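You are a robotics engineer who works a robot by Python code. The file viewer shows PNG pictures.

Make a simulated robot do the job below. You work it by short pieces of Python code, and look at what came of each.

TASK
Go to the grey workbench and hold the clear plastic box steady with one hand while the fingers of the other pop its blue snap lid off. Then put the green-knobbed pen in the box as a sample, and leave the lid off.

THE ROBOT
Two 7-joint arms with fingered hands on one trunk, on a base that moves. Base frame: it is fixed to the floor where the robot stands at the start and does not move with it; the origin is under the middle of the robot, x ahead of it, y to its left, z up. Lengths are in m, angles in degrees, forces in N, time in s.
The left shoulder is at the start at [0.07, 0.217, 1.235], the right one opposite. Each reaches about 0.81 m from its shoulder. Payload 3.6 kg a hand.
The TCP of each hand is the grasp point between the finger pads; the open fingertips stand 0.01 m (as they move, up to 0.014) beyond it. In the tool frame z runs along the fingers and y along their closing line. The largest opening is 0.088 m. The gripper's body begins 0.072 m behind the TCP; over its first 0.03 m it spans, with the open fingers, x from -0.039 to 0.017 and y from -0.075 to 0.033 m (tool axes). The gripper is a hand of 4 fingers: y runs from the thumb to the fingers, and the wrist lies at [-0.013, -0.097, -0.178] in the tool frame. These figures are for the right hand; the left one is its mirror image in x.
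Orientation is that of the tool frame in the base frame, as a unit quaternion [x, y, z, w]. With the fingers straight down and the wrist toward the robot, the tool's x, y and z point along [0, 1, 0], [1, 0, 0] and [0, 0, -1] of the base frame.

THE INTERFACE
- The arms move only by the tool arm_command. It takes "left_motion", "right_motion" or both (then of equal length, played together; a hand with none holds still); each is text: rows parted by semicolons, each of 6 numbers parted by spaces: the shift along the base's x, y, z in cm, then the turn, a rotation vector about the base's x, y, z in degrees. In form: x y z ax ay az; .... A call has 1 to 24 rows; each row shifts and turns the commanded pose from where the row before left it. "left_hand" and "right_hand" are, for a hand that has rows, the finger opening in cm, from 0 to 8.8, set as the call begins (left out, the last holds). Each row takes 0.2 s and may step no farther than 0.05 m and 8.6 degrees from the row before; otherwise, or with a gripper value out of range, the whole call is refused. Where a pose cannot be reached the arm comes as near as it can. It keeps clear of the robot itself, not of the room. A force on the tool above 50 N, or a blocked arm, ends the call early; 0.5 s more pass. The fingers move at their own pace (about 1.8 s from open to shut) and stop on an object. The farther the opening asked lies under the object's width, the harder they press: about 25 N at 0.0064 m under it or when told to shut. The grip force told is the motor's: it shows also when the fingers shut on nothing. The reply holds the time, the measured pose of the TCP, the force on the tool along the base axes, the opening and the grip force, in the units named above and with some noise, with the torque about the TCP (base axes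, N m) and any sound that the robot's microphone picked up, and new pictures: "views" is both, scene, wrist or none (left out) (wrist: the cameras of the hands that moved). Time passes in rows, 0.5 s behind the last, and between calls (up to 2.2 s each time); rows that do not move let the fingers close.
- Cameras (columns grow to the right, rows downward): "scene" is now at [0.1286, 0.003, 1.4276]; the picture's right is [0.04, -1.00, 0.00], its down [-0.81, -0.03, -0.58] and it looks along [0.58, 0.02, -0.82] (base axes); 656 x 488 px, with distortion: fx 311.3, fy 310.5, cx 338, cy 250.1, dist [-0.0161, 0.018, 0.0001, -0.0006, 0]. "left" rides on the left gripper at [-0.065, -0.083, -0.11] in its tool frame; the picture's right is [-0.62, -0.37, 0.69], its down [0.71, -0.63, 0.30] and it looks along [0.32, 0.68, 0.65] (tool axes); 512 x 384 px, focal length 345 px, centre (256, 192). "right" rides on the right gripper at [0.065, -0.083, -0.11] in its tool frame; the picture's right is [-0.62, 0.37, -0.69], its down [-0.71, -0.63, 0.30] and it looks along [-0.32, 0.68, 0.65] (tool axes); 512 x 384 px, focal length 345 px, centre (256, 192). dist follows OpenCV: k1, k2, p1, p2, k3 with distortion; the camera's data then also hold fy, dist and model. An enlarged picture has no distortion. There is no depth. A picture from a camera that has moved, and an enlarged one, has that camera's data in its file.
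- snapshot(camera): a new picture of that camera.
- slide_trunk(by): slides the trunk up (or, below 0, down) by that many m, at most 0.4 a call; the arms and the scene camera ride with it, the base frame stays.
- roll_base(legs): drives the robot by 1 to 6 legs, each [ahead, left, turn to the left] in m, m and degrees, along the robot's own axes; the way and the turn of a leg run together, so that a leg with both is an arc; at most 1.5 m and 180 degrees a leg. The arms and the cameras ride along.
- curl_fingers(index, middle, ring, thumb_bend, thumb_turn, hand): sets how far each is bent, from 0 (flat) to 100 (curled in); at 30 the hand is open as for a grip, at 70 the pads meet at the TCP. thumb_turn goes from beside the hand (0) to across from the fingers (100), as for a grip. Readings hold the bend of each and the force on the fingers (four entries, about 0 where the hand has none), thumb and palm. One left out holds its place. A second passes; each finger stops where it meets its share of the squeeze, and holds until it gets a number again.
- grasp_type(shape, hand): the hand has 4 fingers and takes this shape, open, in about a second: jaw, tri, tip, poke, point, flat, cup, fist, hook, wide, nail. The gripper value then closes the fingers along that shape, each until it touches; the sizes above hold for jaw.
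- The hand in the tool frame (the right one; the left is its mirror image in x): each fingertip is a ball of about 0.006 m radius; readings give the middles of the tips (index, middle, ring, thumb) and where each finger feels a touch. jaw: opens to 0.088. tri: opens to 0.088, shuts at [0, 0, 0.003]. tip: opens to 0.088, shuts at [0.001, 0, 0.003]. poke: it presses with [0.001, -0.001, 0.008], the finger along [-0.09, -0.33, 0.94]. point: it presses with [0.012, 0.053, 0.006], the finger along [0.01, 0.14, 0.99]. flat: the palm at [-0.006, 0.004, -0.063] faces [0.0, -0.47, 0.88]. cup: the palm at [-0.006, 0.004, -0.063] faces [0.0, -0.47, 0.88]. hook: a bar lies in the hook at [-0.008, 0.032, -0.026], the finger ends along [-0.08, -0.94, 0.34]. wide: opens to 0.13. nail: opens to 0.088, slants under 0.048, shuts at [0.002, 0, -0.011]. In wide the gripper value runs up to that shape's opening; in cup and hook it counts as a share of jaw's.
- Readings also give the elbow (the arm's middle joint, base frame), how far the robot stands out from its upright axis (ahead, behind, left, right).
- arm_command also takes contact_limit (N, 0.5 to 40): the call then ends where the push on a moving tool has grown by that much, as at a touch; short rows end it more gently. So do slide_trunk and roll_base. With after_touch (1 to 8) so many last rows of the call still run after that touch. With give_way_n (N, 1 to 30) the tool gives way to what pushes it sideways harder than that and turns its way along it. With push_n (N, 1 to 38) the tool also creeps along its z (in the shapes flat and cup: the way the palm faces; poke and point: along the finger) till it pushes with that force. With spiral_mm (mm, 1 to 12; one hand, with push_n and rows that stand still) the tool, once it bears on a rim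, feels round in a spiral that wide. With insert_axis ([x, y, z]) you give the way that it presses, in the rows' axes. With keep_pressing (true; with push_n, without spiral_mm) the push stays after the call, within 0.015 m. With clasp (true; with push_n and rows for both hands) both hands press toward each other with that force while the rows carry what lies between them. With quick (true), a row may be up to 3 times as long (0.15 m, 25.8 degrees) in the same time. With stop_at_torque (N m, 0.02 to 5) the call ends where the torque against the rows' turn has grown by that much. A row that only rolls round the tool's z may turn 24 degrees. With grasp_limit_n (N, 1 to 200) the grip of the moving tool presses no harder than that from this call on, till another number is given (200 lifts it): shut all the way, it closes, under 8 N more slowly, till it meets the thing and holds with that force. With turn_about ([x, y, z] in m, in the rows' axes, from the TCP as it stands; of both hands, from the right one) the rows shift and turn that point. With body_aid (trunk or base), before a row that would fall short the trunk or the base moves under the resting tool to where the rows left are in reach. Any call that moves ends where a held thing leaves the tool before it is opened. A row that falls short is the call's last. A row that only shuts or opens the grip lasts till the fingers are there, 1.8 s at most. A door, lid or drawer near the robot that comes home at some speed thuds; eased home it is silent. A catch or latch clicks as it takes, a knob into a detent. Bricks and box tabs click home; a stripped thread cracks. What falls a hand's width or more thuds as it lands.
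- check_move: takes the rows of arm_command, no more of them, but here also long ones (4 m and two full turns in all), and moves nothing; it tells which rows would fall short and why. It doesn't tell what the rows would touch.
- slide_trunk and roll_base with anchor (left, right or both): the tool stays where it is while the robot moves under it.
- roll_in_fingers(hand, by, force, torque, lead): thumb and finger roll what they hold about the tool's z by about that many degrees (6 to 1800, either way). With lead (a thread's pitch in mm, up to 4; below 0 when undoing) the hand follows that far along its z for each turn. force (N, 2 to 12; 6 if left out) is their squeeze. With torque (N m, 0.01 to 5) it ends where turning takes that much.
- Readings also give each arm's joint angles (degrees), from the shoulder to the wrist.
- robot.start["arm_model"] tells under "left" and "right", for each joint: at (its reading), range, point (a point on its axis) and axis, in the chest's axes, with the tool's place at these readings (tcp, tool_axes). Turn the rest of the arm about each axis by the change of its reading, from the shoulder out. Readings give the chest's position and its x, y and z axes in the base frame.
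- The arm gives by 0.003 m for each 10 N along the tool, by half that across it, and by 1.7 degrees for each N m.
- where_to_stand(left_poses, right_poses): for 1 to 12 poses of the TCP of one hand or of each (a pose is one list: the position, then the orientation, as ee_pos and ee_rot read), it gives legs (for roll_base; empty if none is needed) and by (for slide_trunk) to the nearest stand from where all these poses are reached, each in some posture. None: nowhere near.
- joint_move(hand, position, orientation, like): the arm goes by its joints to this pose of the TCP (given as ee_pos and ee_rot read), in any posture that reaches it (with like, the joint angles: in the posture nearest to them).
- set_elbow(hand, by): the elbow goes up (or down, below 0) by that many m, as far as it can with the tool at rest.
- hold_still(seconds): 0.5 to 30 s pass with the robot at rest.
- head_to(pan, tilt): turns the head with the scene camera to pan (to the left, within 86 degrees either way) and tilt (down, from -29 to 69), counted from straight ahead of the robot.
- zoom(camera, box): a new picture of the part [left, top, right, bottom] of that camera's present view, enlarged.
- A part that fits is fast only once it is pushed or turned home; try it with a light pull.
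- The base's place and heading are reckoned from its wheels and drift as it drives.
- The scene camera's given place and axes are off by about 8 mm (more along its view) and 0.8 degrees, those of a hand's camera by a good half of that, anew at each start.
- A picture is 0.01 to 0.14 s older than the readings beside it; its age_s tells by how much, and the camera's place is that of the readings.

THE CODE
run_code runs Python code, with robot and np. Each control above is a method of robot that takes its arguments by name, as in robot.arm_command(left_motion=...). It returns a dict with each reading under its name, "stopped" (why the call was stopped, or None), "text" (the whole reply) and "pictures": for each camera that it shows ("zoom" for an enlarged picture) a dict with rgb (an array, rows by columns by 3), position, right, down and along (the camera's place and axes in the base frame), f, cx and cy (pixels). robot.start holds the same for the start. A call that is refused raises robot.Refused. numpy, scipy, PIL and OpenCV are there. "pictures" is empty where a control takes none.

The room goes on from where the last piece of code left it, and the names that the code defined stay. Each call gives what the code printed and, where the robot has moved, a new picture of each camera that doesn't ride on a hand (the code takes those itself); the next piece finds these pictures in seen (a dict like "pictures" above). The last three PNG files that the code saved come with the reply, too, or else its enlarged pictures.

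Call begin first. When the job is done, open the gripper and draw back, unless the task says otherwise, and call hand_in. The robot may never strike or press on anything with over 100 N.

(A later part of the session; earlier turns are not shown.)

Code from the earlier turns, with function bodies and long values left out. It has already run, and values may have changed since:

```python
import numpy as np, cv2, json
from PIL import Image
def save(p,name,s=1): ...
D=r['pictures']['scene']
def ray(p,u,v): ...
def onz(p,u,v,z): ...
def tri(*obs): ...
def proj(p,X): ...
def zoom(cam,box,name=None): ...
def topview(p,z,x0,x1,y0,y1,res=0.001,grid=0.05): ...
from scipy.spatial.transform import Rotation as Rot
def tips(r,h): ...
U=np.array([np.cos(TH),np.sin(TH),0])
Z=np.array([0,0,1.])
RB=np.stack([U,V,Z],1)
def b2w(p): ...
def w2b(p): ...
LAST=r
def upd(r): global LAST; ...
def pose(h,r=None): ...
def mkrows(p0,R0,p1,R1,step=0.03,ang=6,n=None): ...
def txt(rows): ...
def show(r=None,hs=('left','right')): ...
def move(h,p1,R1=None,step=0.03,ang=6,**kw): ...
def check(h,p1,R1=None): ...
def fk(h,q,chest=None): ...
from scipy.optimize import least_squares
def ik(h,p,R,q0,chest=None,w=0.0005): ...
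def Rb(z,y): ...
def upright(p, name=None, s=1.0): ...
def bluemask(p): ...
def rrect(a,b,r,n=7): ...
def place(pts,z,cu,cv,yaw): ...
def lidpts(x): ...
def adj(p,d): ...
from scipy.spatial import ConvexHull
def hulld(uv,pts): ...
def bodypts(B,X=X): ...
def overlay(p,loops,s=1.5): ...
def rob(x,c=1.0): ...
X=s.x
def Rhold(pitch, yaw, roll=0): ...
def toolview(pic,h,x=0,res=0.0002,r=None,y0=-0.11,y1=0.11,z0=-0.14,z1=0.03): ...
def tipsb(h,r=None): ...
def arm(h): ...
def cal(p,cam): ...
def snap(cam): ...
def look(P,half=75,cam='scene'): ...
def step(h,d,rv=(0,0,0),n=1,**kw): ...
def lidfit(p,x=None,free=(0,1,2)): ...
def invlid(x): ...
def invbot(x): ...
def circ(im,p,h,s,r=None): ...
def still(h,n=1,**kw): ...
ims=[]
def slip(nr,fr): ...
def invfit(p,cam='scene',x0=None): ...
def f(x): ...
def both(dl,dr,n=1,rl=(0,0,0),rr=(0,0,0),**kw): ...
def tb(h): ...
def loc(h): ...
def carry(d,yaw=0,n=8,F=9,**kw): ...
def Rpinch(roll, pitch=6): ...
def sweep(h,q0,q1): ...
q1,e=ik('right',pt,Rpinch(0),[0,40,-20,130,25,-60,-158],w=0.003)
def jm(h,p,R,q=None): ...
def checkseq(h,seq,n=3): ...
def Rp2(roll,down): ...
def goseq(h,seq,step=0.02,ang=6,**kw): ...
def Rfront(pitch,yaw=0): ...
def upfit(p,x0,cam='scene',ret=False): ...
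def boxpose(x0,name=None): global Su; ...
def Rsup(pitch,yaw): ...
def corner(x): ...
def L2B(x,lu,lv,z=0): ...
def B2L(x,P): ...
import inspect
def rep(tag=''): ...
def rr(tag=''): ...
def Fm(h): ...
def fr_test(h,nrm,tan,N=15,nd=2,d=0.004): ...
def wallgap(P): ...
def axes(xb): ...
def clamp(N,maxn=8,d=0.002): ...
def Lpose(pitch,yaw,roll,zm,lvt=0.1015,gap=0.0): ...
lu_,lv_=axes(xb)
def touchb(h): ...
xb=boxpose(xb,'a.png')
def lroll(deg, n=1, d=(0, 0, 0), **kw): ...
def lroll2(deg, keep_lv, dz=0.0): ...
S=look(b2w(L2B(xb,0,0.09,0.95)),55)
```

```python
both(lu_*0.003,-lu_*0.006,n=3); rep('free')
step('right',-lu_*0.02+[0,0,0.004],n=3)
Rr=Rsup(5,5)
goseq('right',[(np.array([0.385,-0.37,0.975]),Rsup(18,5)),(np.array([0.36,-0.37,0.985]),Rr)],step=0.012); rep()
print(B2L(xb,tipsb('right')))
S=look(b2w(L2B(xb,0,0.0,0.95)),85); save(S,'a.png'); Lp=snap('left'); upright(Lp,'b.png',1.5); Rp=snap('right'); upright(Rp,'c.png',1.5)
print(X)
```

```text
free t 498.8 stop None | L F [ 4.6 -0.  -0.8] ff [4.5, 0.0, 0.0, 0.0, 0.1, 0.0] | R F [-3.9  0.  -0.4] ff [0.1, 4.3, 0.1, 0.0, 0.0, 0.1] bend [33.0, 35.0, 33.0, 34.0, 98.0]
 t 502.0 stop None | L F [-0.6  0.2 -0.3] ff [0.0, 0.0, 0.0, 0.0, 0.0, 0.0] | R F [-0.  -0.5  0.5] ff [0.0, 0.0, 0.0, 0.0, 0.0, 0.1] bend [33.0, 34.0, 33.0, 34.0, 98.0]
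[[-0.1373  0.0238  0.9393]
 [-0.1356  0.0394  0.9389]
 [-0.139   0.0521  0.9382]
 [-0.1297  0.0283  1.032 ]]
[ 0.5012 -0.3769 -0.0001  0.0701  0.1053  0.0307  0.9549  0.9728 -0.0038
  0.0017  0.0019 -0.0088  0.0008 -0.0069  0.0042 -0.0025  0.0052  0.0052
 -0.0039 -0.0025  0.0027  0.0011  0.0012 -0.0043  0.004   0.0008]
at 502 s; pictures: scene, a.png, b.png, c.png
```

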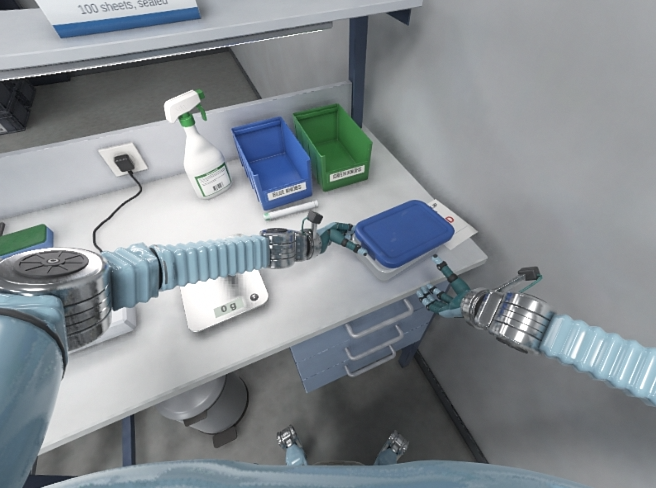

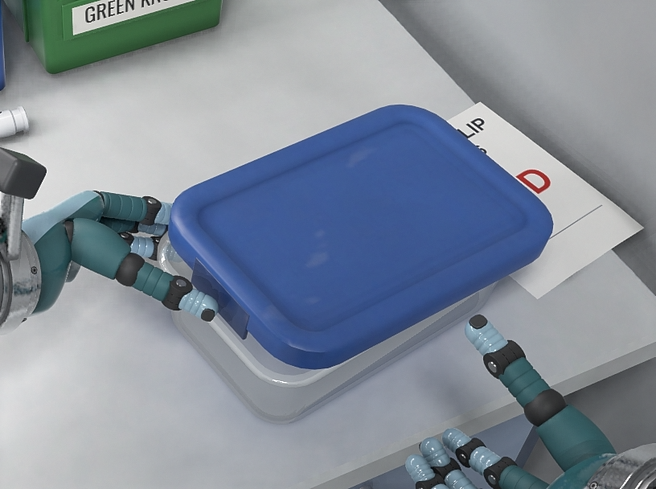

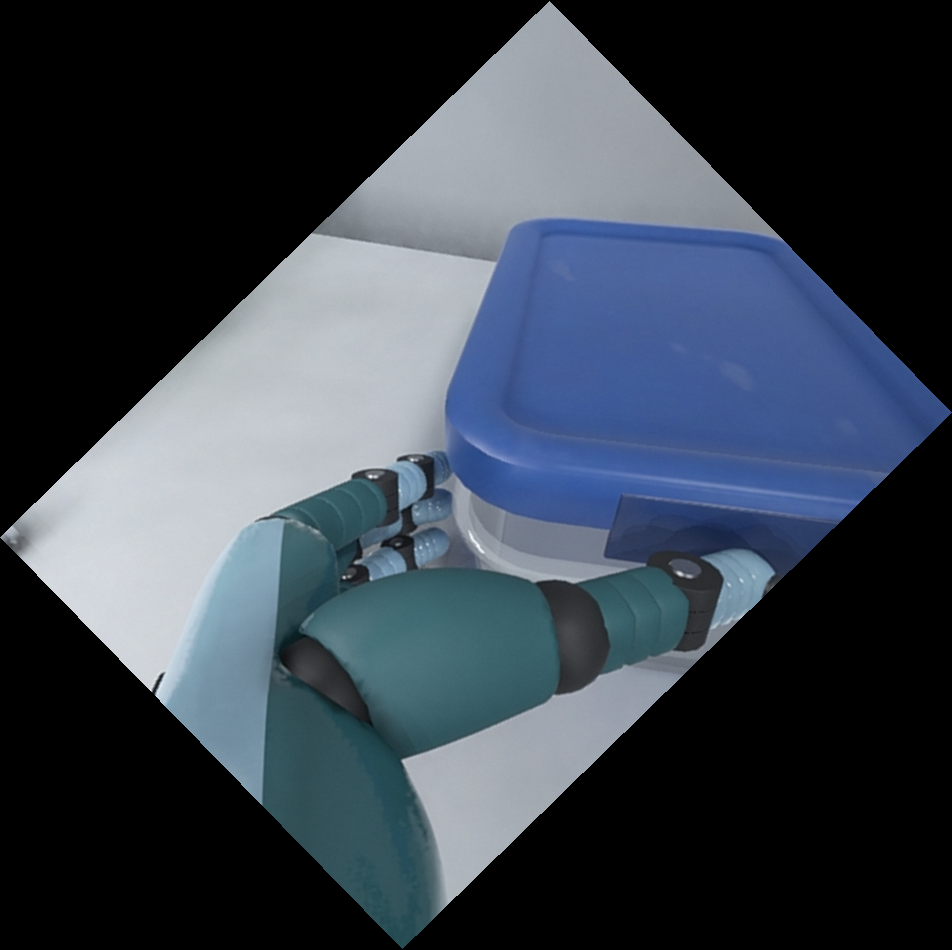

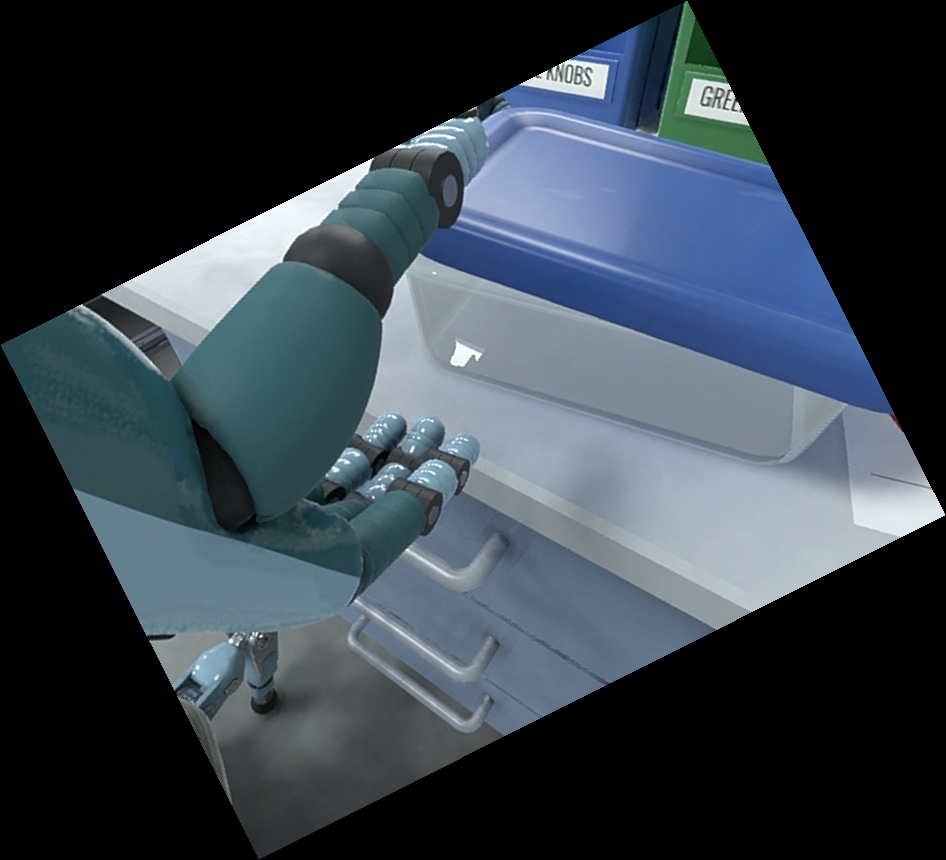

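```python
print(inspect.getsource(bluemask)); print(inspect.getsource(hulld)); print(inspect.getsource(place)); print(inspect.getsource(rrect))
LP=w2b(lidpts(np.r_[0,0,0,X[3:8]]))-[0,0,X[6]]   # lid-local, z=0 at the skirt's lower edge
def lid6(y,P=None):
    P=LP if P is None else P
    return b2w(Rot.from_rotvec(y[3:6]).apply(P)+y[:3])
def outline(p,roi=None):
    m=bluemask(p).copy()
    if roi is not None: m=m*roi.astype(m.dtype)
    c=max(cv2.findContours(m,cv2.RETR_EXTERNAL,cv2.CHAIN_APPROX_NONE)[0],key=len)[:,0].astype(float)
    eq=ConvexHull(c).equations;d=(c@eq[:,:2].T+eq[:,2]).max(1);H,W=m.shape
    k=(d>-1.5)&(c[:,0]>3)&(c[:,1]>3)&(c[:,0]<W-4)&(c[:,1]<H-4)
    return c[k][::3]
def fit6(views,y0):
    D=[]
    for p,cam in views:
        pc=cal(p,cam); uv=proj(pc,lid6(y0)); roi=np.zeros(p['rgb'].shape[:2],np.uint8)
        cv2.fillConvexPoly(roi,cv2.convexHull(uv.astype(np.int32)),1); roi=cv2.dilate(roi,np.ones((31,31),np.uint8))
        D.append((pc,outline(p,roi)))
    f=lambda y:np.concatenate([hulld(proj(pc,lid6(y)),c) for pc,c in D])
    s=least_squares(f,y0,x_scale=[.01]*3+[.05]*3,loss='soft_l1');s=least_squares(f,s.x,x_scale=[.01]*3+[.05]*3,loss='cauchy')
    return s.x,float(np.median(np.abs(s.fun))),D
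y0=np.array([0.492,-0.395,0.967,0.09,0,0.12])
for k in range(2): y0,e,D=fit6([(S,'scene'),(Lp,'left'),(Rp,'right')],y0)
print(y0[:3],np.degrees(y0[3:]),e)
ims=[]
for pc,c in D:
    l=lid6(y0); im=overlay(pc,[l[:28],l[56:]],1.0)
    for q in c: cv2.circle(im,(int(q[0]),int(q[1])),1,(255,255,0),-1)
    ims.append(cv2.resize(im,(640,480)))
Image.fromarray(np.hstack(ims)).save('a.png')
yl=y0
print(B2L(xb,w2b(lid6(yl)[:28])).round(4))
```

```text
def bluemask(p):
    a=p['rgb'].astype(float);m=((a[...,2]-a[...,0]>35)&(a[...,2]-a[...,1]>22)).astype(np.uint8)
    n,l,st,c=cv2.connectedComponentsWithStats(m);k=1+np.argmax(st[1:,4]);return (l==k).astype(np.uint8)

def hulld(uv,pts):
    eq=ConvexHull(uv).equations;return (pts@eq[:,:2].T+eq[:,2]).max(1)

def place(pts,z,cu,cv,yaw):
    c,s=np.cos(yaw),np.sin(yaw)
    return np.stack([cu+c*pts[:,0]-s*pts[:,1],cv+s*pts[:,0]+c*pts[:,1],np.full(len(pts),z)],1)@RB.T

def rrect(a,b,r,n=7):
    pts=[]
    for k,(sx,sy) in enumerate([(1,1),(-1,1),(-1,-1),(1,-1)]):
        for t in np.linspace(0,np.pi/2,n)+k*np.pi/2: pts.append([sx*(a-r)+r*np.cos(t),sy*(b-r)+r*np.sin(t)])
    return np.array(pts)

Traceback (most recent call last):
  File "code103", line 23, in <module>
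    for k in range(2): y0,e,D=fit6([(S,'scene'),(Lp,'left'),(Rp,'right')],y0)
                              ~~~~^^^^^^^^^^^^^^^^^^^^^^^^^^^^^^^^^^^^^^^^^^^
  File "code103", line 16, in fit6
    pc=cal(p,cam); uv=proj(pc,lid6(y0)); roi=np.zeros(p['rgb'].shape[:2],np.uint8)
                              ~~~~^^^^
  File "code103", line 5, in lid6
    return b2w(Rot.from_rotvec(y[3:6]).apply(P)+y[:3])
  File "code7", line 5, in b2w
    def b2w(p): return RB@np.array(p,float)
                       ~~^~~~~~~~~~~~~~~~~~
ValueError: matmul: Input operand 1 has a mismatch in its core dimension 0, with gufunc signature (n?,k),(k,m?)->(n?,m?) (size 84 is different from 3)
at 502 s; pictures: none, as the robot has not moved
```

```python
def lid6(y,P=None):
    P=LP if P is None else P
    return (Rot.from_rotvec(y[3:6]).apply(P)+y[:3])@RB.T
LP=lidpts(np.r_[0,0,0,X[3:8]])@RB-[0,0,X[6]]
y0=np.array([0.492,-0.395,0.967,0.09,0,0.12])
for k in range(2): y0,e,D=fit6([(S,'scene'),(Lp,'left'),(Rp,'right')],y0)
print(y0[:3],np.degrees(y0[3:]),e)
def showfit(y0,D,name='a.png'):
    ims=[]
    for pc,c in D:
        l=lid6(y0); im=overlay(pc,[l[:28],l[56:]],1.0)
        for q in c: cv2.circle(im,(int(q[0]),int(q[1])),1,(255,255,0),-1)
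        ims.append(cv2.resize(im,(640,480)))
    Image.fromarray(np.hstack(ims)).save(name)
showfit(y0,D)
yl=y0
print(B2L(xb,lid6(yl)[:28]@RB).round(4)[::3])
```

```text
[ 0.4912 -0.3947  0.962 ] [5.2166 0.8207 8.5694] 0.6349819717722056
[[ 0.0605  0.0645  0.9683]
 [ 0.0509  0.0858  0.9704]
 [ 0.029   0.0942  0.9714]
 [-0.0651  0.0876  0.9717]
 [-0.0789  0.0686  0.9701]
 [-0.0746 -0.0958  0.9549]
 [-0.0599 -0.114   0.9531]
 [ 0.0345 -0.1155  0.952 ]
 [ 0.0559 -0.106   0.9527]
 [ 0.0643 -0.0842  0.9546]]
at 502 s; pictures: a.png
```

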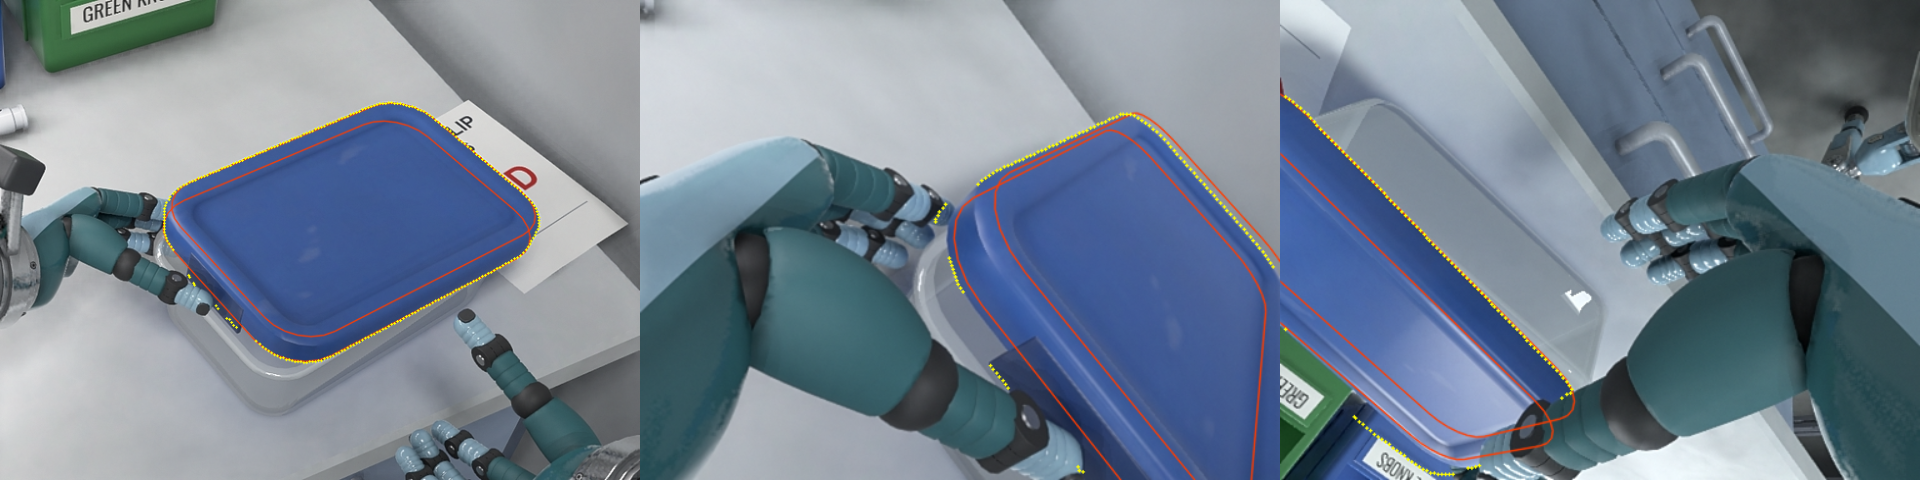

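```python
print(B2L(xb,tipsb('left')))
step('left',lu_*0.006+lv_*0.004,n=2); step('left',[0,0,0.025],n=5); rep('L up')
print(B2L(xb,tipsb('left')))
still('right',1,right_hand=3.2); still('right',2)
def Rs(pitch,yaw,roll): 
    d=Rot.from_rotvec(Z*yaw,degrees=True).apply(U)
    return Rot.from_rotvec(d*roll,degrees=True)*Rsup(pitch,yaw)
Rr=Rs(8,8.6-3,4)
T=w2b(Rr.apply(tips(LAST,'right')))
PR=L2B(xb,-0.092,0.032,0.953)-T[1]
print(B2L(xb,PR+T),checkseq('right',[(PR,Rr)]))
goseq('right',[(PR-lu_*0.02,Rr),(PR,Rr)],step=0.008); rep()
print(B2L(xb,tipsb('right')))
S=look(b2w(L2B(xb,0,0.0,0.95)),85); save(S,'a.png'); Lp=snap('left'); upright(Lp,'b.png',1.5); Rp=snap('right'); upright(Rp,'c.png',1.5)
```

```text
[[ 0.0653  0.0538  0.9449]
 [ 0.0633  0.0581  0.9307]
 [ 0.0641  0.0676  0.9181]
 [-0.0148  0.103   0.9752]]
L up t 504.1 stop None | L F [-0.   0.4  0.5] ff [0.0, 0.1, 0.0, 0.0, 0.0, 0.0] | R F [ 0.1 -0.5  0.6] ff [0.0, 0.0, 0.0, 0.0, 0.0, 0.0] bend [33.0, 34.0, 33.0, 34.0, 98.0]
[[ 0.0716  0.0578  0.9683]
 [ 0.0695  0.0621  0.9541]
 [ 0.0704  0.0716  0.9415]
 [-0.0086  0.107   0.9986]]
[[-0.0912  0.0162  0.9521]
 [-0.092   0.032   0.953 ]
 [-0.0939  0.0441  0.9535]
 [-0.0861  0.0183  0.9958]] every row is in reach
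right fingertips at the last pose, as now bent (base frame): [[0.524, -0.175, 0.953], [0.516, -0.162, 0.954], [0.507, -0.152, 0.954], [0.528, -0.17, 0.996]]
 t 508.1 stop None | L F [-0.6  0.1  0.3] ff [0.0, 0.0, 0.0, 0.1, 0.0, 0.0] | R F [-0.1  0.4  0.5] ff [0.0, 0.0, 0.0, 0.0, 0.1, 0.0] bend [56.0, 56.0, 55.0, 56.0, 100.0]
[[-0.0921  0.0158  0.953 ]
 [-0.093   0.0316  0.9539]
 [-0.095   0.0437  0.9544]
 [-0.0872  0.018   0.9967]]
at 508 s; pictures: scene, a.png, b.png, c.png
```

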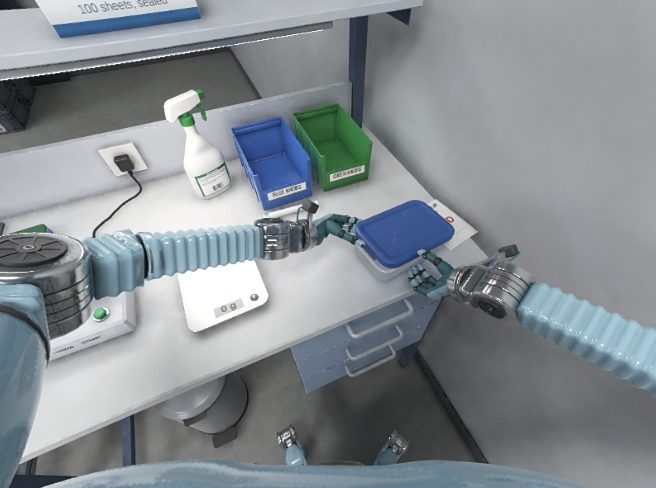

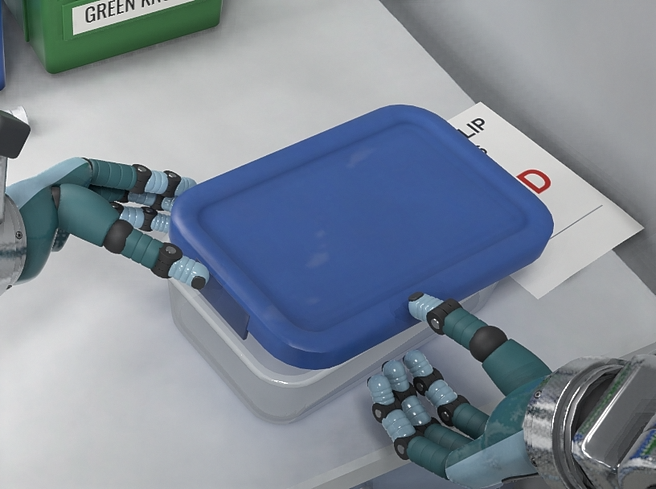

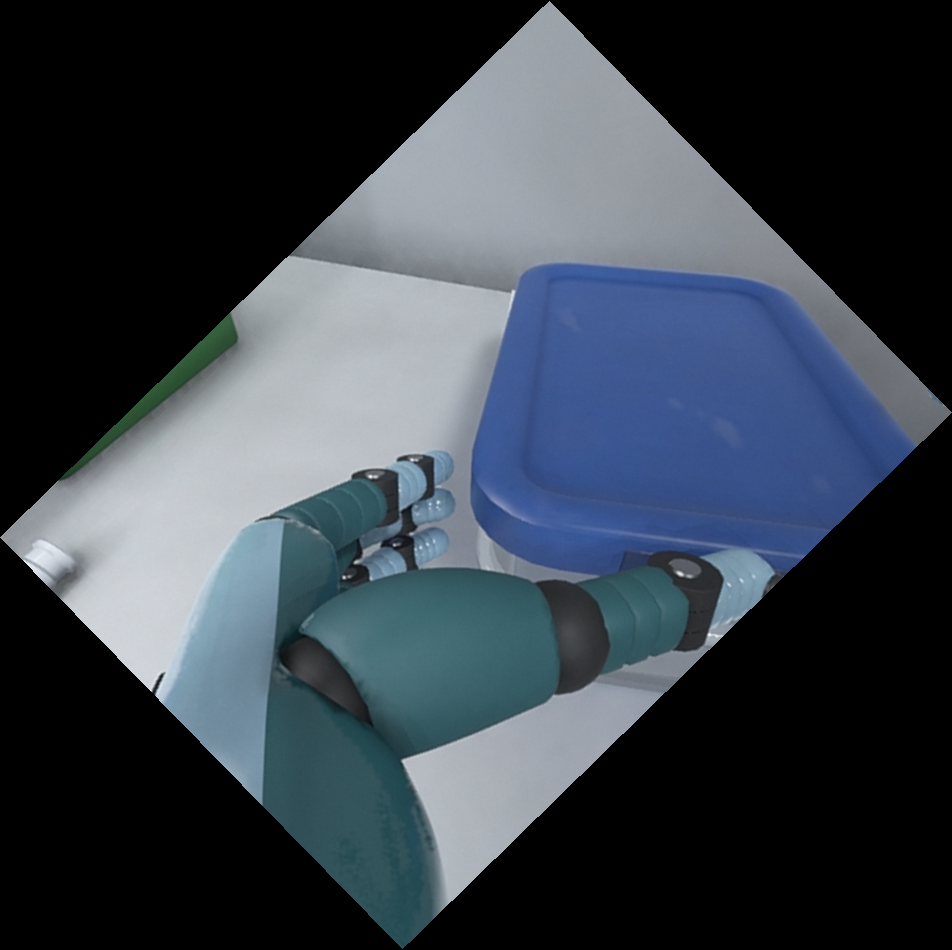

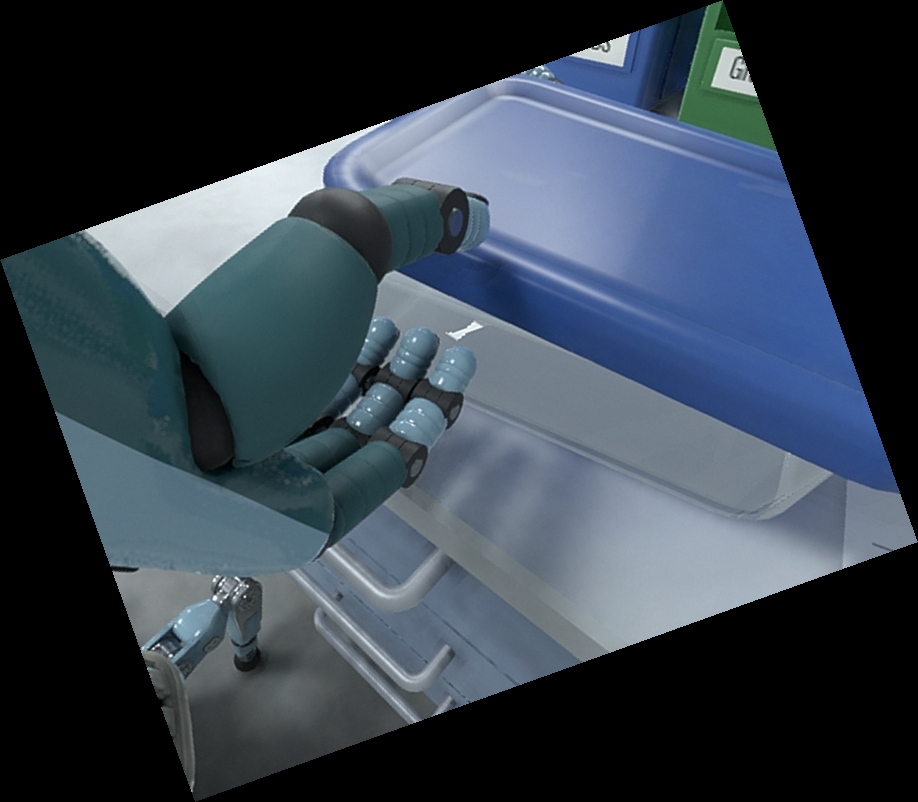

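```python
step('left',-lu_*0.002)
def rlog(t=''):
    print(t,LAST['clock'],LAST.get('stopped'),B2L(xb,tipsb('right'))[1].round(4),'R ff',LAST['right_finger forces'],'L ff',LAST['left_finger forces'],[None if x is None else x.tolist() for x in touchb('right')])
step('right',lu_*0.012,n=4); rlog('in')
for i in range(5):
    step('right',lu_*0.002); rlog('in')
    if max(LAST['right_finger forces'])>0.25: break
for i in range(5):
    step('right',[0,0,0.004],n=2); rlog('up')
    if max(LAST['right_finger forces'])>1.5: break
S=look(b2w(L2B(xb,0,0.0,0.95)),85); save(S,'a.png'); Lp=snap('left'); upright(Lp,'b.png',1.5); Rp=snap('right'); upright(Rp,'c.png',1.5)
```

```text
in 509.7 None [-0.0816  0.0303  0.952 ] R ff [0.0, 0.3, 0.1, 0.1, 0.1, 0.1] L ff [0.0, 0.1, 0.0, 0.0, 0.0, 0.0] []
in 510.4 None [-0.0775  0.0316  0.953 ] R ff [0.0, 0.4, 0.0, 0.0, 0.1, 0.1] L ff [0.0, 0.1, 0.1, 0.0, 0.0, 0.0] [None, [-0.073, 0.0308, 0.9567], None, None]
up 511.2 None [-0.079   0.0311  0.9557] R ff [0.1, 0.9, 0.0, 0.0, 0.1, 0.0] L ff [0.0, 0.0, 0.0, 0.1, 0.0, 0.0] [None, [-0.0718, 0.0339, 0.9571], None, None]
up 512.1 None [-0.0773  0.0307  0.9613] R ff [0.0, 0.8, 0.1, 0.0, 0.0, 0.0] L ff [0.1, 0.0, 0.0, 0.0, 0.0, 0.0] [None, [-0.0714, 0.0342, 0.9615], None, None]
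up 513.0 None [-0.0789  0.0298  0.9669] R ff [0.0, 0.3, 0.1, 0.0, 0.1, 0.0] L ff [0.3, 0.0, 0.0, 0.0, 0.0, 0.1] [None, [-0.0744, 0.0291, 0.9704], None, None]
up 513.7 None [-0.0791  0.0309  0.969 ] R ff [0.0, 0.2, 0.0, 0.0, 0.0, 0.0] L ff [0.3, 0.1, 0.1, 0.0, 0.0, 0.0] []
up 514.4 None [-0.0781  0.0308  0.9729] R ff [0.2, 0.2, 0.1, 0.0, 0.0, 0.1] L ff [0.1, 0.1, 0.0, 0.1, 0.0, 0.0] []
at 514 s; pictures: scene, a.png, b.png, c.png
```

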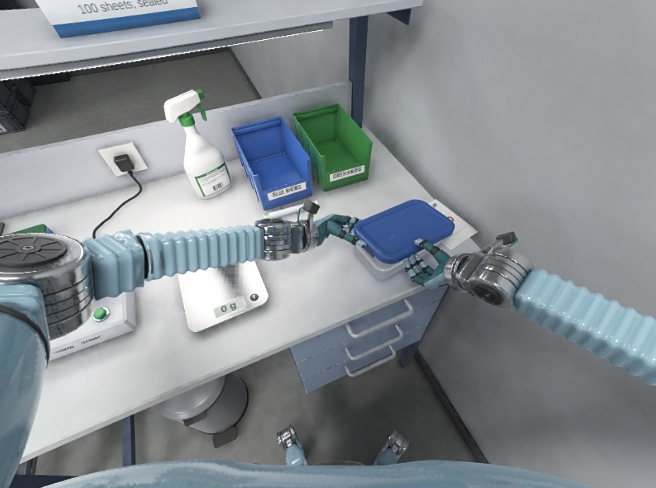

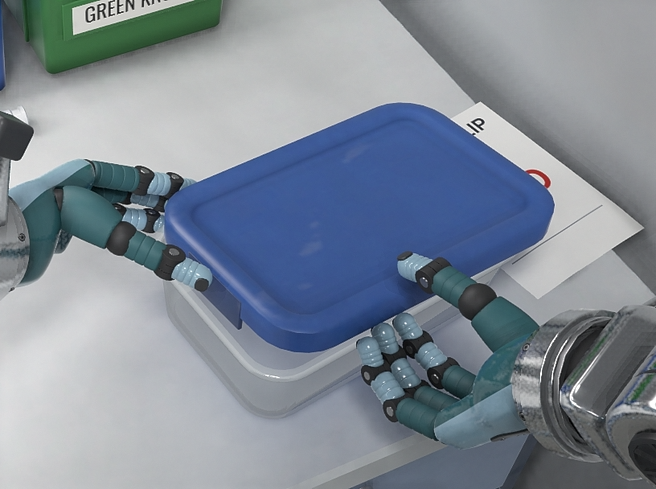

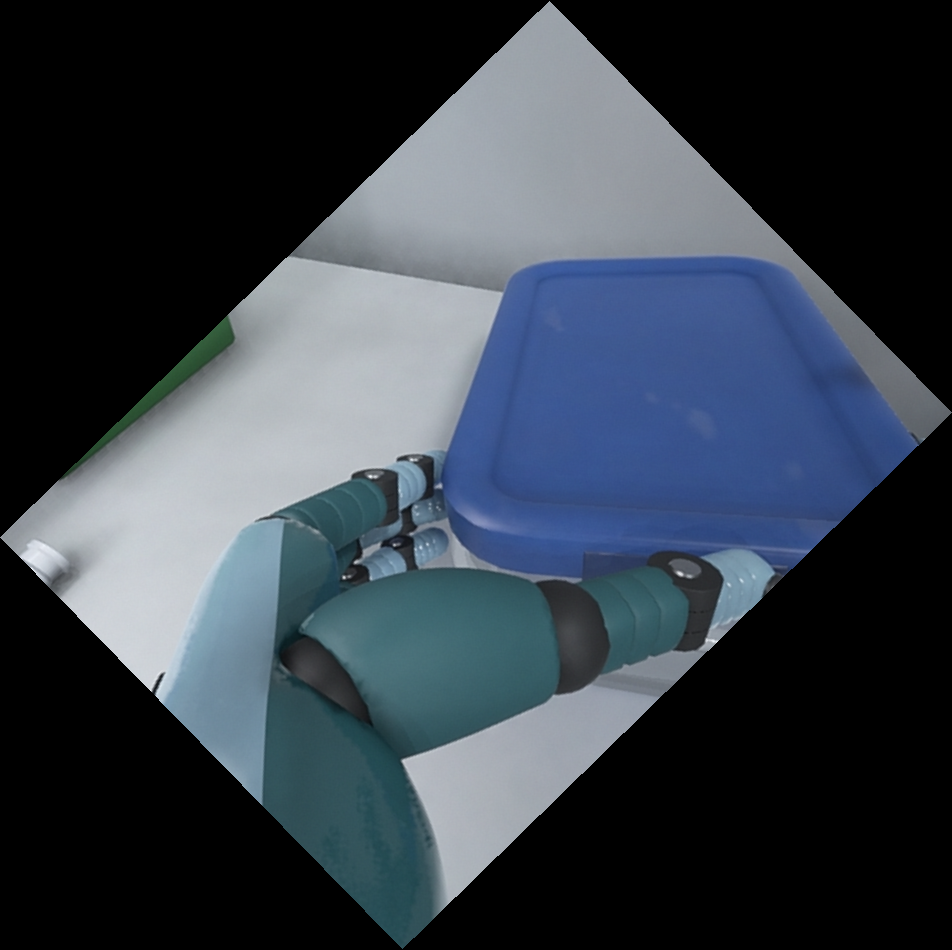

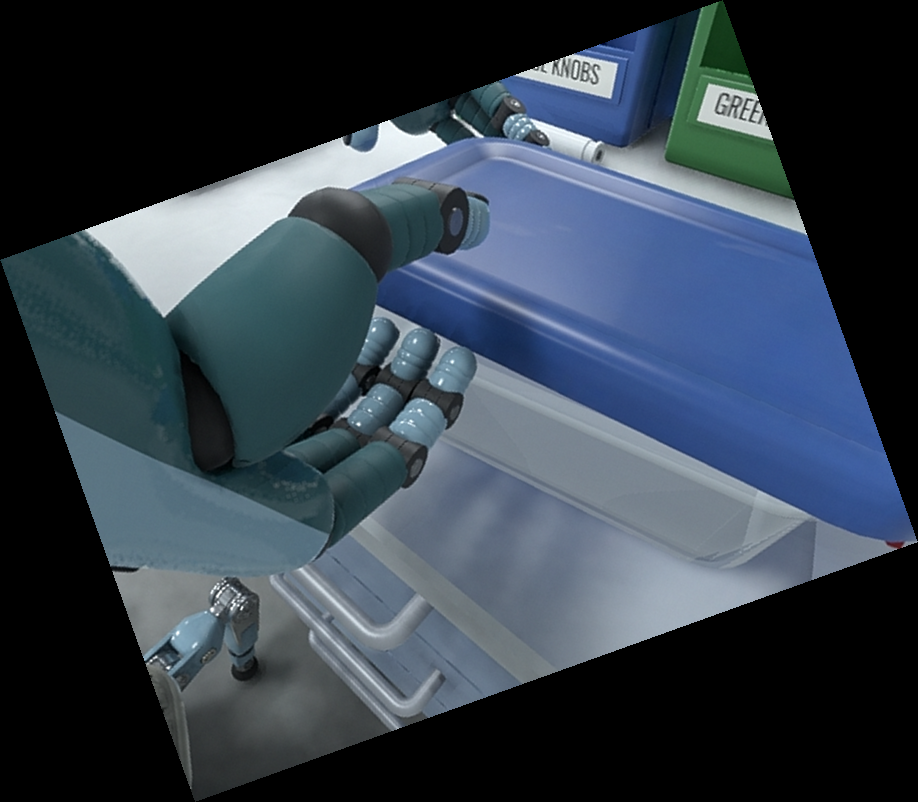

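```python
for i in range(4):
    step('right',lu_*0.003+[0,0,0.0008],n=1); rlog('in')
    if max(LAST['right_finger forces'])>2: break
S=look(b2w(L2B(xb,0,0.0,0.95)),85); save(S,'a.png'); Lp=snap('left'); upright(Lp,'b.png',1.5); Rp=snap('right'); upright(Rp,'c.png',1.5)
```

```text
in 515.0 None [-0.0759  0.0297  0.9739] R ff [0.2, 0.1, 0.0, 0.1, 0.0, 0.0] L ff [0.2, 0.0, 0.0, 0.1, 0.1, 0.1] []
in 515.7 None [-0.0719  0.0307  0.9748] R ff [0.3, 0.1, 0.1, 0.1, 0.0, 0.1] L ff [0.2, 0.0, 0.0, 0.0, 0.0, 0.0] []
in 516.3 None [-0.0679  0.0308  0.9755] R ff [0.2, 0.0, 0.1, 0.0, 0.0, 0.0] L ff [0.1, 0.0, 0.0, 0.1, 0.1, 0.0] []
in 516.8 None [-0.0667  0.0305  0.9778] R ff [0.2, 0.6, 0.1, 0.1, 0.1, 0.1] L ff [0.2, 0.0, 0.0, 0.0, 0.0, 0.1] [None, [-0.0726, 0.032, 0.9624], None, None]
at 517 s; pictures: scene, a.png, b.png, c.png
```

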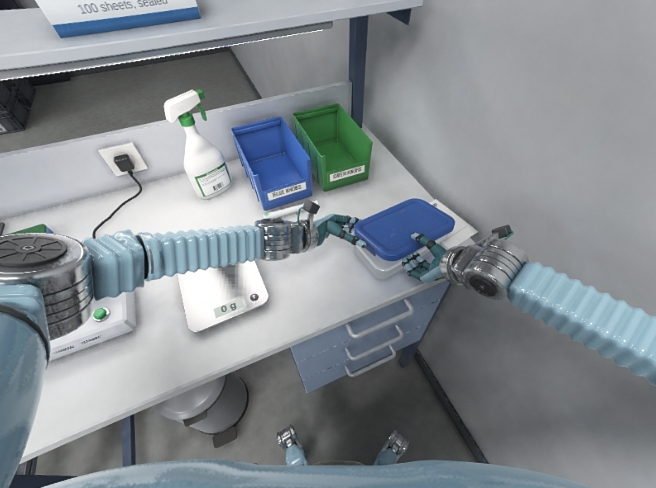

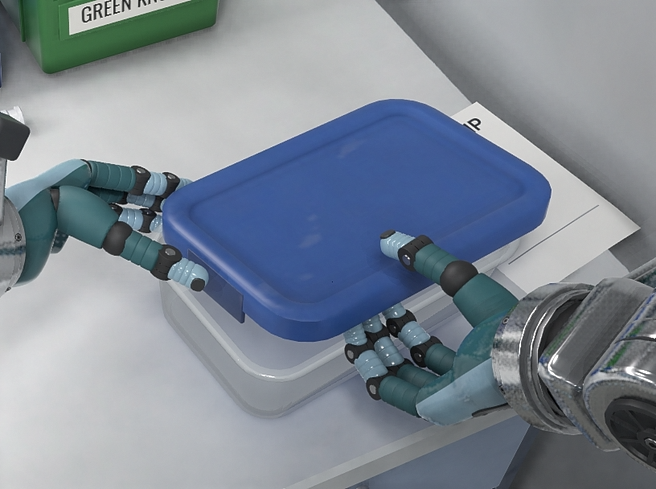

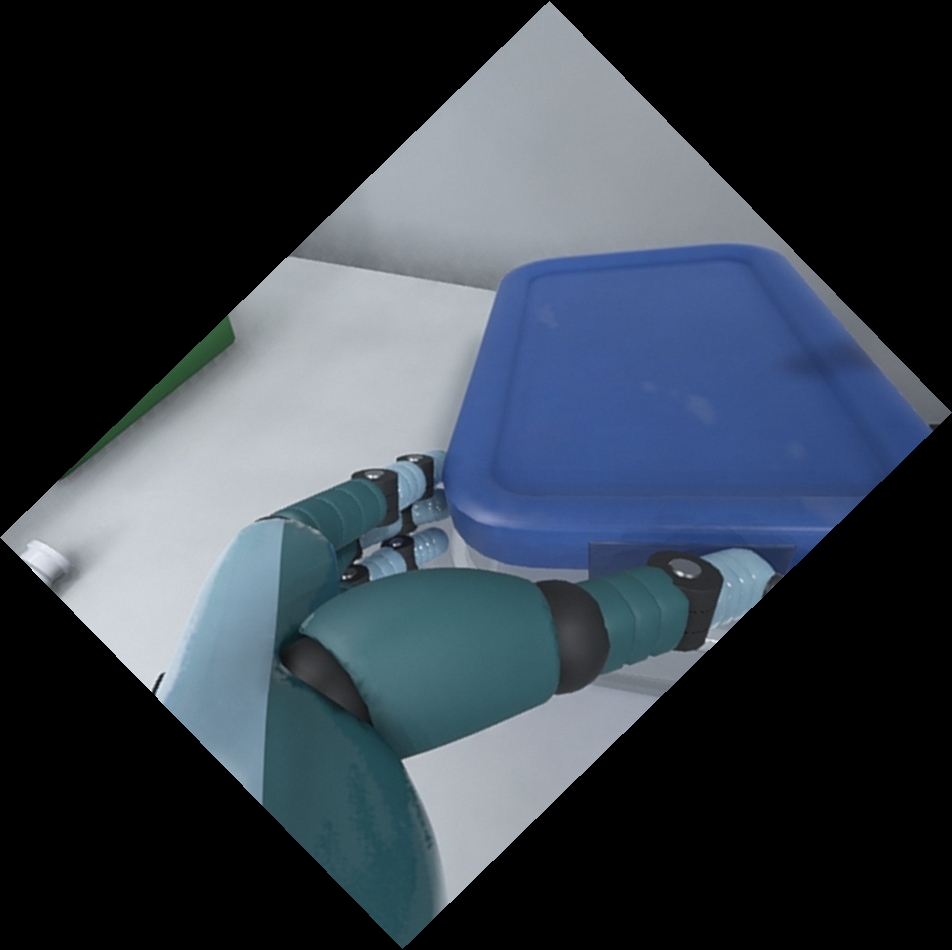

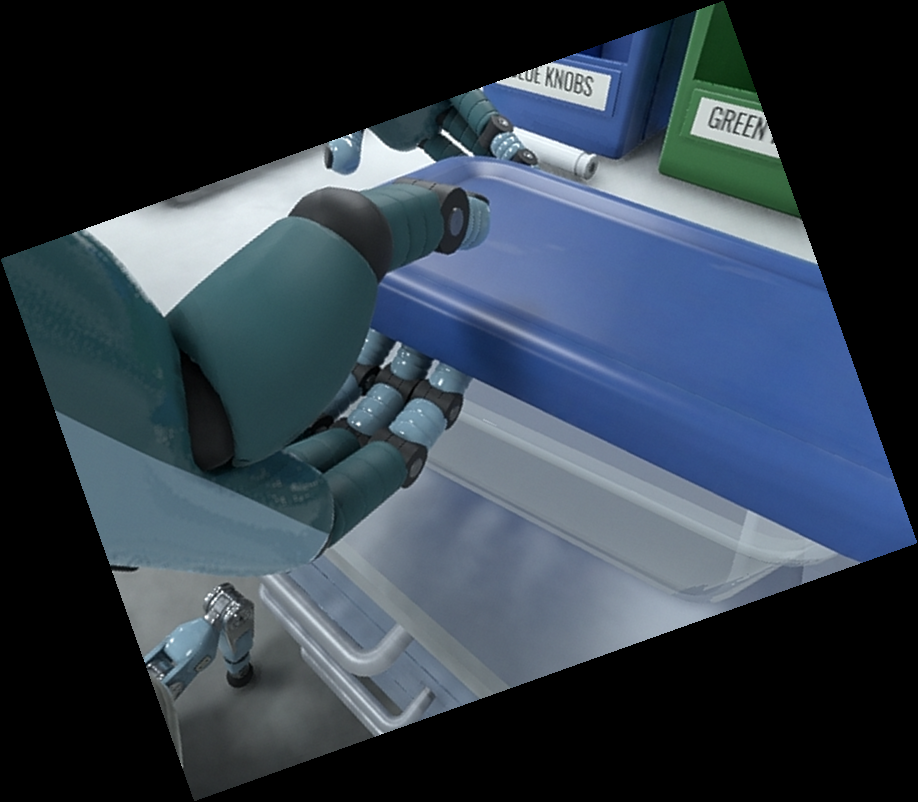

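```python
for i in range(5):
    step('right',lu_*0.0035+[0,0,0.0042],n=1); rlog('in')
    if max(LAST['right_finger forces'])>2: break
S=look(b2w(L2B(xb,0,0.0,0.95)),85); save(S,'a.png'); Lp=snap('left'); upright(Lp,'b.png',1.5); Rp=snap('right'); upright(Rp,'c.png',1.5)
y0=yl.copy(); y0[2]+=0.012; y0[4]+=0.2; y0[3]=0.03
for k in range(3): y0,e,D=fit6([(S,'scene'),(Rp,'right')],y0)
print(y0[:3],np.degrees(y0[3:]),e)
def inlid(P,y): return Rot.from_rotvec(y[3:]).inv().apply(P-y[:3])
print(inlid(tipsb('right'),y0))
```

```text
in 517.3 None [-0.063   0.031   0.9818] R ff [0.2, 0.0, 0.0, 0.0, 0.0, 0.1] L ff [0.1, 0.0, 0.0, 0.1, 0.0, 0.0] []
in 518.0 None [-0.06    0.0311  0.9851] R ff [0.2, 0.0, 0.0, 0.1, 0.0, 0.0] L ff [0.1, 0.0, 0.0, 0.0, 0.0, 0.0] []
in 518.6 None [-0.0555  0.0302  0.9902] R ff [0.1, 0.0, 0.0, 0.0, 0.0, 0.0] L ff [0.2, 0.0, 0.0, 0.0, 0.1, 0.0] []
in 519.3 None [-0.0523  0.031   0.9937] R ff [0.1, 0.1, 0.0, 0.1, 0.0, 0.0] L ff [0.2, 0.0, 0.0, 0.1, 0.1, 0.0] []
in 519.9 None [-0.0492  0.0294  0.999 ] R ff [0.2, 0.0, 0.0, 0.0, 0.1, 0.0] L ff [0.2, 0.0, 0.1, 0.0, 0.1, 0.1] []
[ 0.5024 -0.4022  0.9709] [ 3.127  16.2445 10.2622] 0.6342199902067875
[[-0.0546  0.0403  0.0097]
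 [-0.054   0.0543  0.0095]
 [-0.0558  0.0683  0.0085]
 [-0.0608  0.0457  0.0543]]
at 520 s; pictures: scene, a.png, b.png, c.png
```

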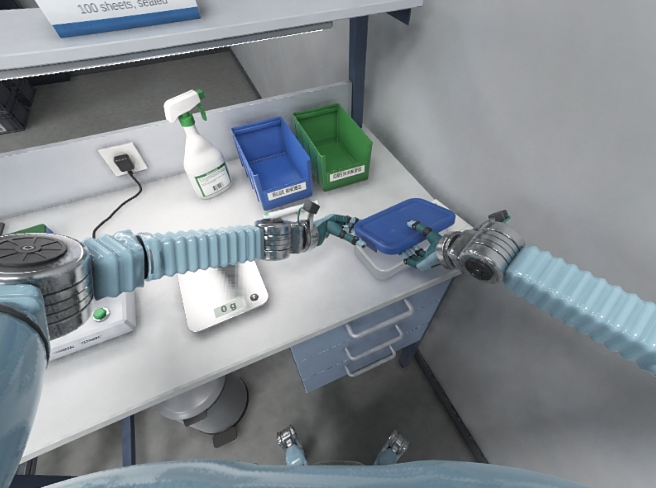

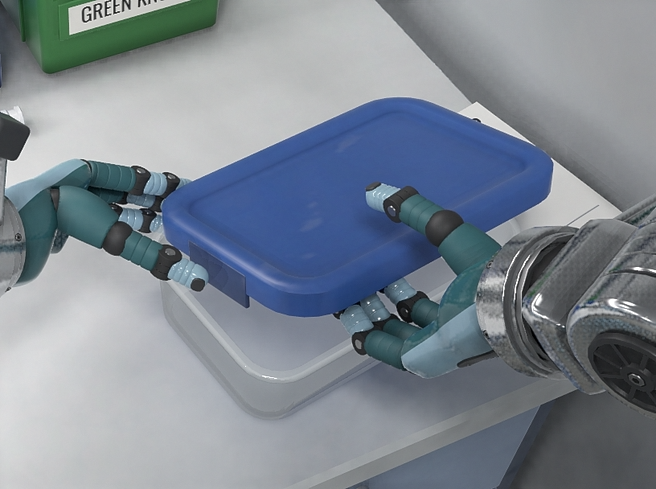

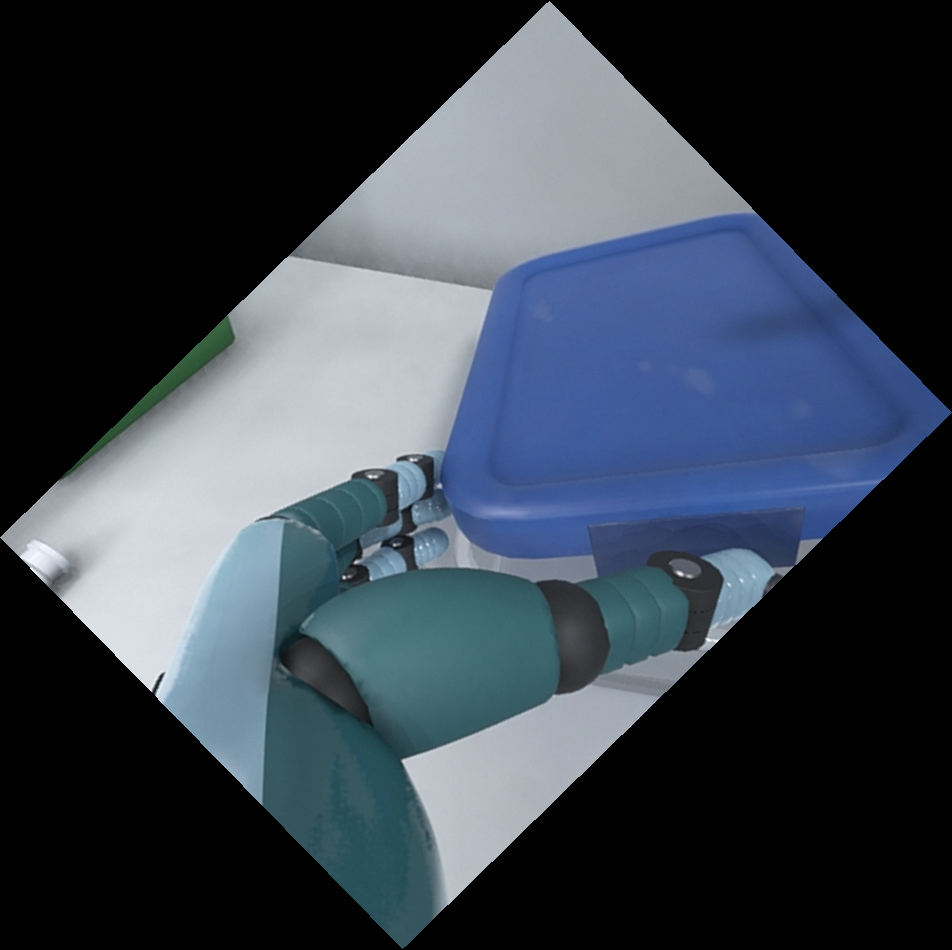

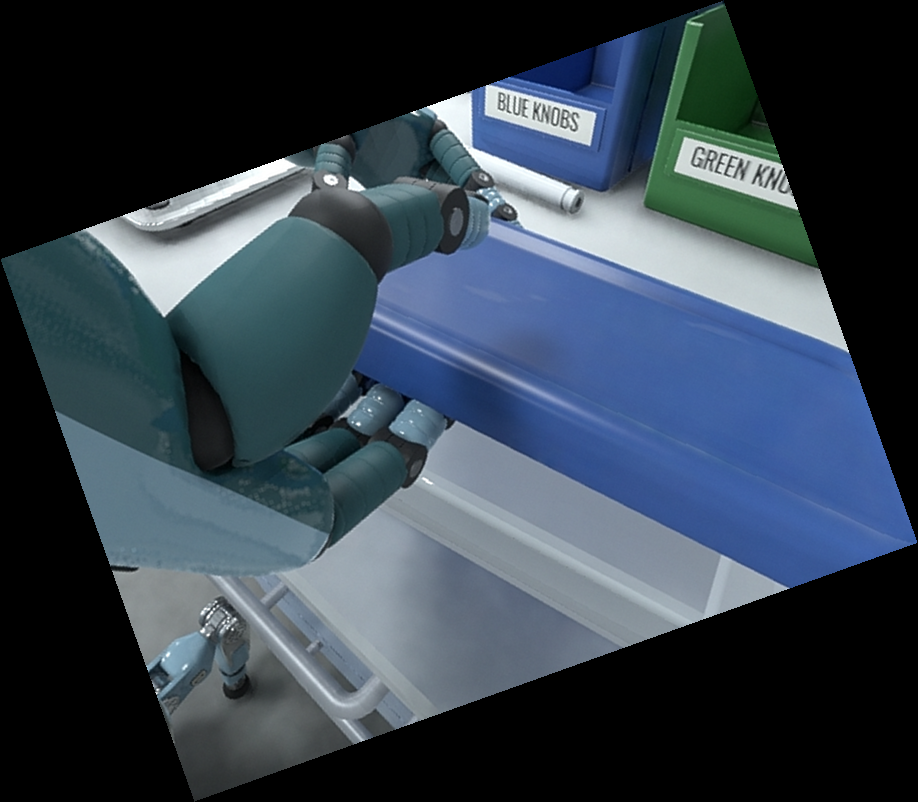

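```python
yl=y0.copy()
def rturn(rv,d=(0,0,0),n=1,k=1,**kw):
    p,R=pose('right'); piv=R.apply(tips(LAST,'right')[k])
    return step('right',np.array(d,float),rv=rv,n=n,turn_about=[float(x) for x in piv],**kw)
rturn(lv_*6,n=3); rlog('pitch')
for i in range(4):
    step('right',lu_*0.0035+[0,0,0.0004],n=1); rlog('in')
    if max(LAST['right_finger forces'])>2: break
S=look(b2w(L2B(xb,0,0.0,0.95)),85); save(S,'a.png'); Lp=snap('left'); upright(Lp,'b.png',1.5); Rp=snap('right'); upright(Rp,'c.png',1.5)
y0=yl.copy()
for k in range(3): y0,e,D=fit6([(S,'scene'),(Rp,'right')],y0)
print(y0[:3],np.degrees(y0[3:]),e)
print(inlid(tipsb('right'),y0))
```

```text
pitch 520.9 None [-0.0479  0.0322  0.9988] R ff [0.2, 0.0, 0.0, 0.0, 0.0, 0.0] L ff [0.1, 0.0, 0.0, 0.0, 0.1, 0.0] []
in 521.6 None [-0.0457  0.0306  0.9984] R ff [0.2, 0.1, 0.1, 0.1, 0.0, 0.1] L ff [0.2, 0.0, 0.0, 0.0, 0.0, 0.1] []
in 522.1 None [-0.0414  0.0305  0.9969] R ff [0.1, 0.1, 0.0, 0.0, 0.0, 0.1] L ff [0.2, 0.1, 0.1, 0.1, 0.0, 0.0] []
in 522.7 None [-0.0384  0.0307  0.9982] R ff [0.2, 0.1, 0.0, 0.0, 0.1, 0.0] L ff [0.2, 0.0, 0.1, 0.1, 0.1, 0.0] []
in 523.3 None [-0.0327  0.0314  0.9982] R ff [0.3, 0.1, 0.1, 0.1, 0.0, 0.0] L ff [0.2, 0.0, 0.0, 0.1, 0.0, 0.1] []
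[ 0.5029 -0.3999  0.9784] [ 3.6913 19.8569 14.05  ] 0.29275753351137723
[[-0.0349  0.041   0.0035]
 [-0.0334  0.055   0.0033]
 [-0.0344  0.0691  0.0024]
 [-0.0388  0.0466  0.0483]]
at 523 s; pictures: scene, a.png, b.png, c.png
```

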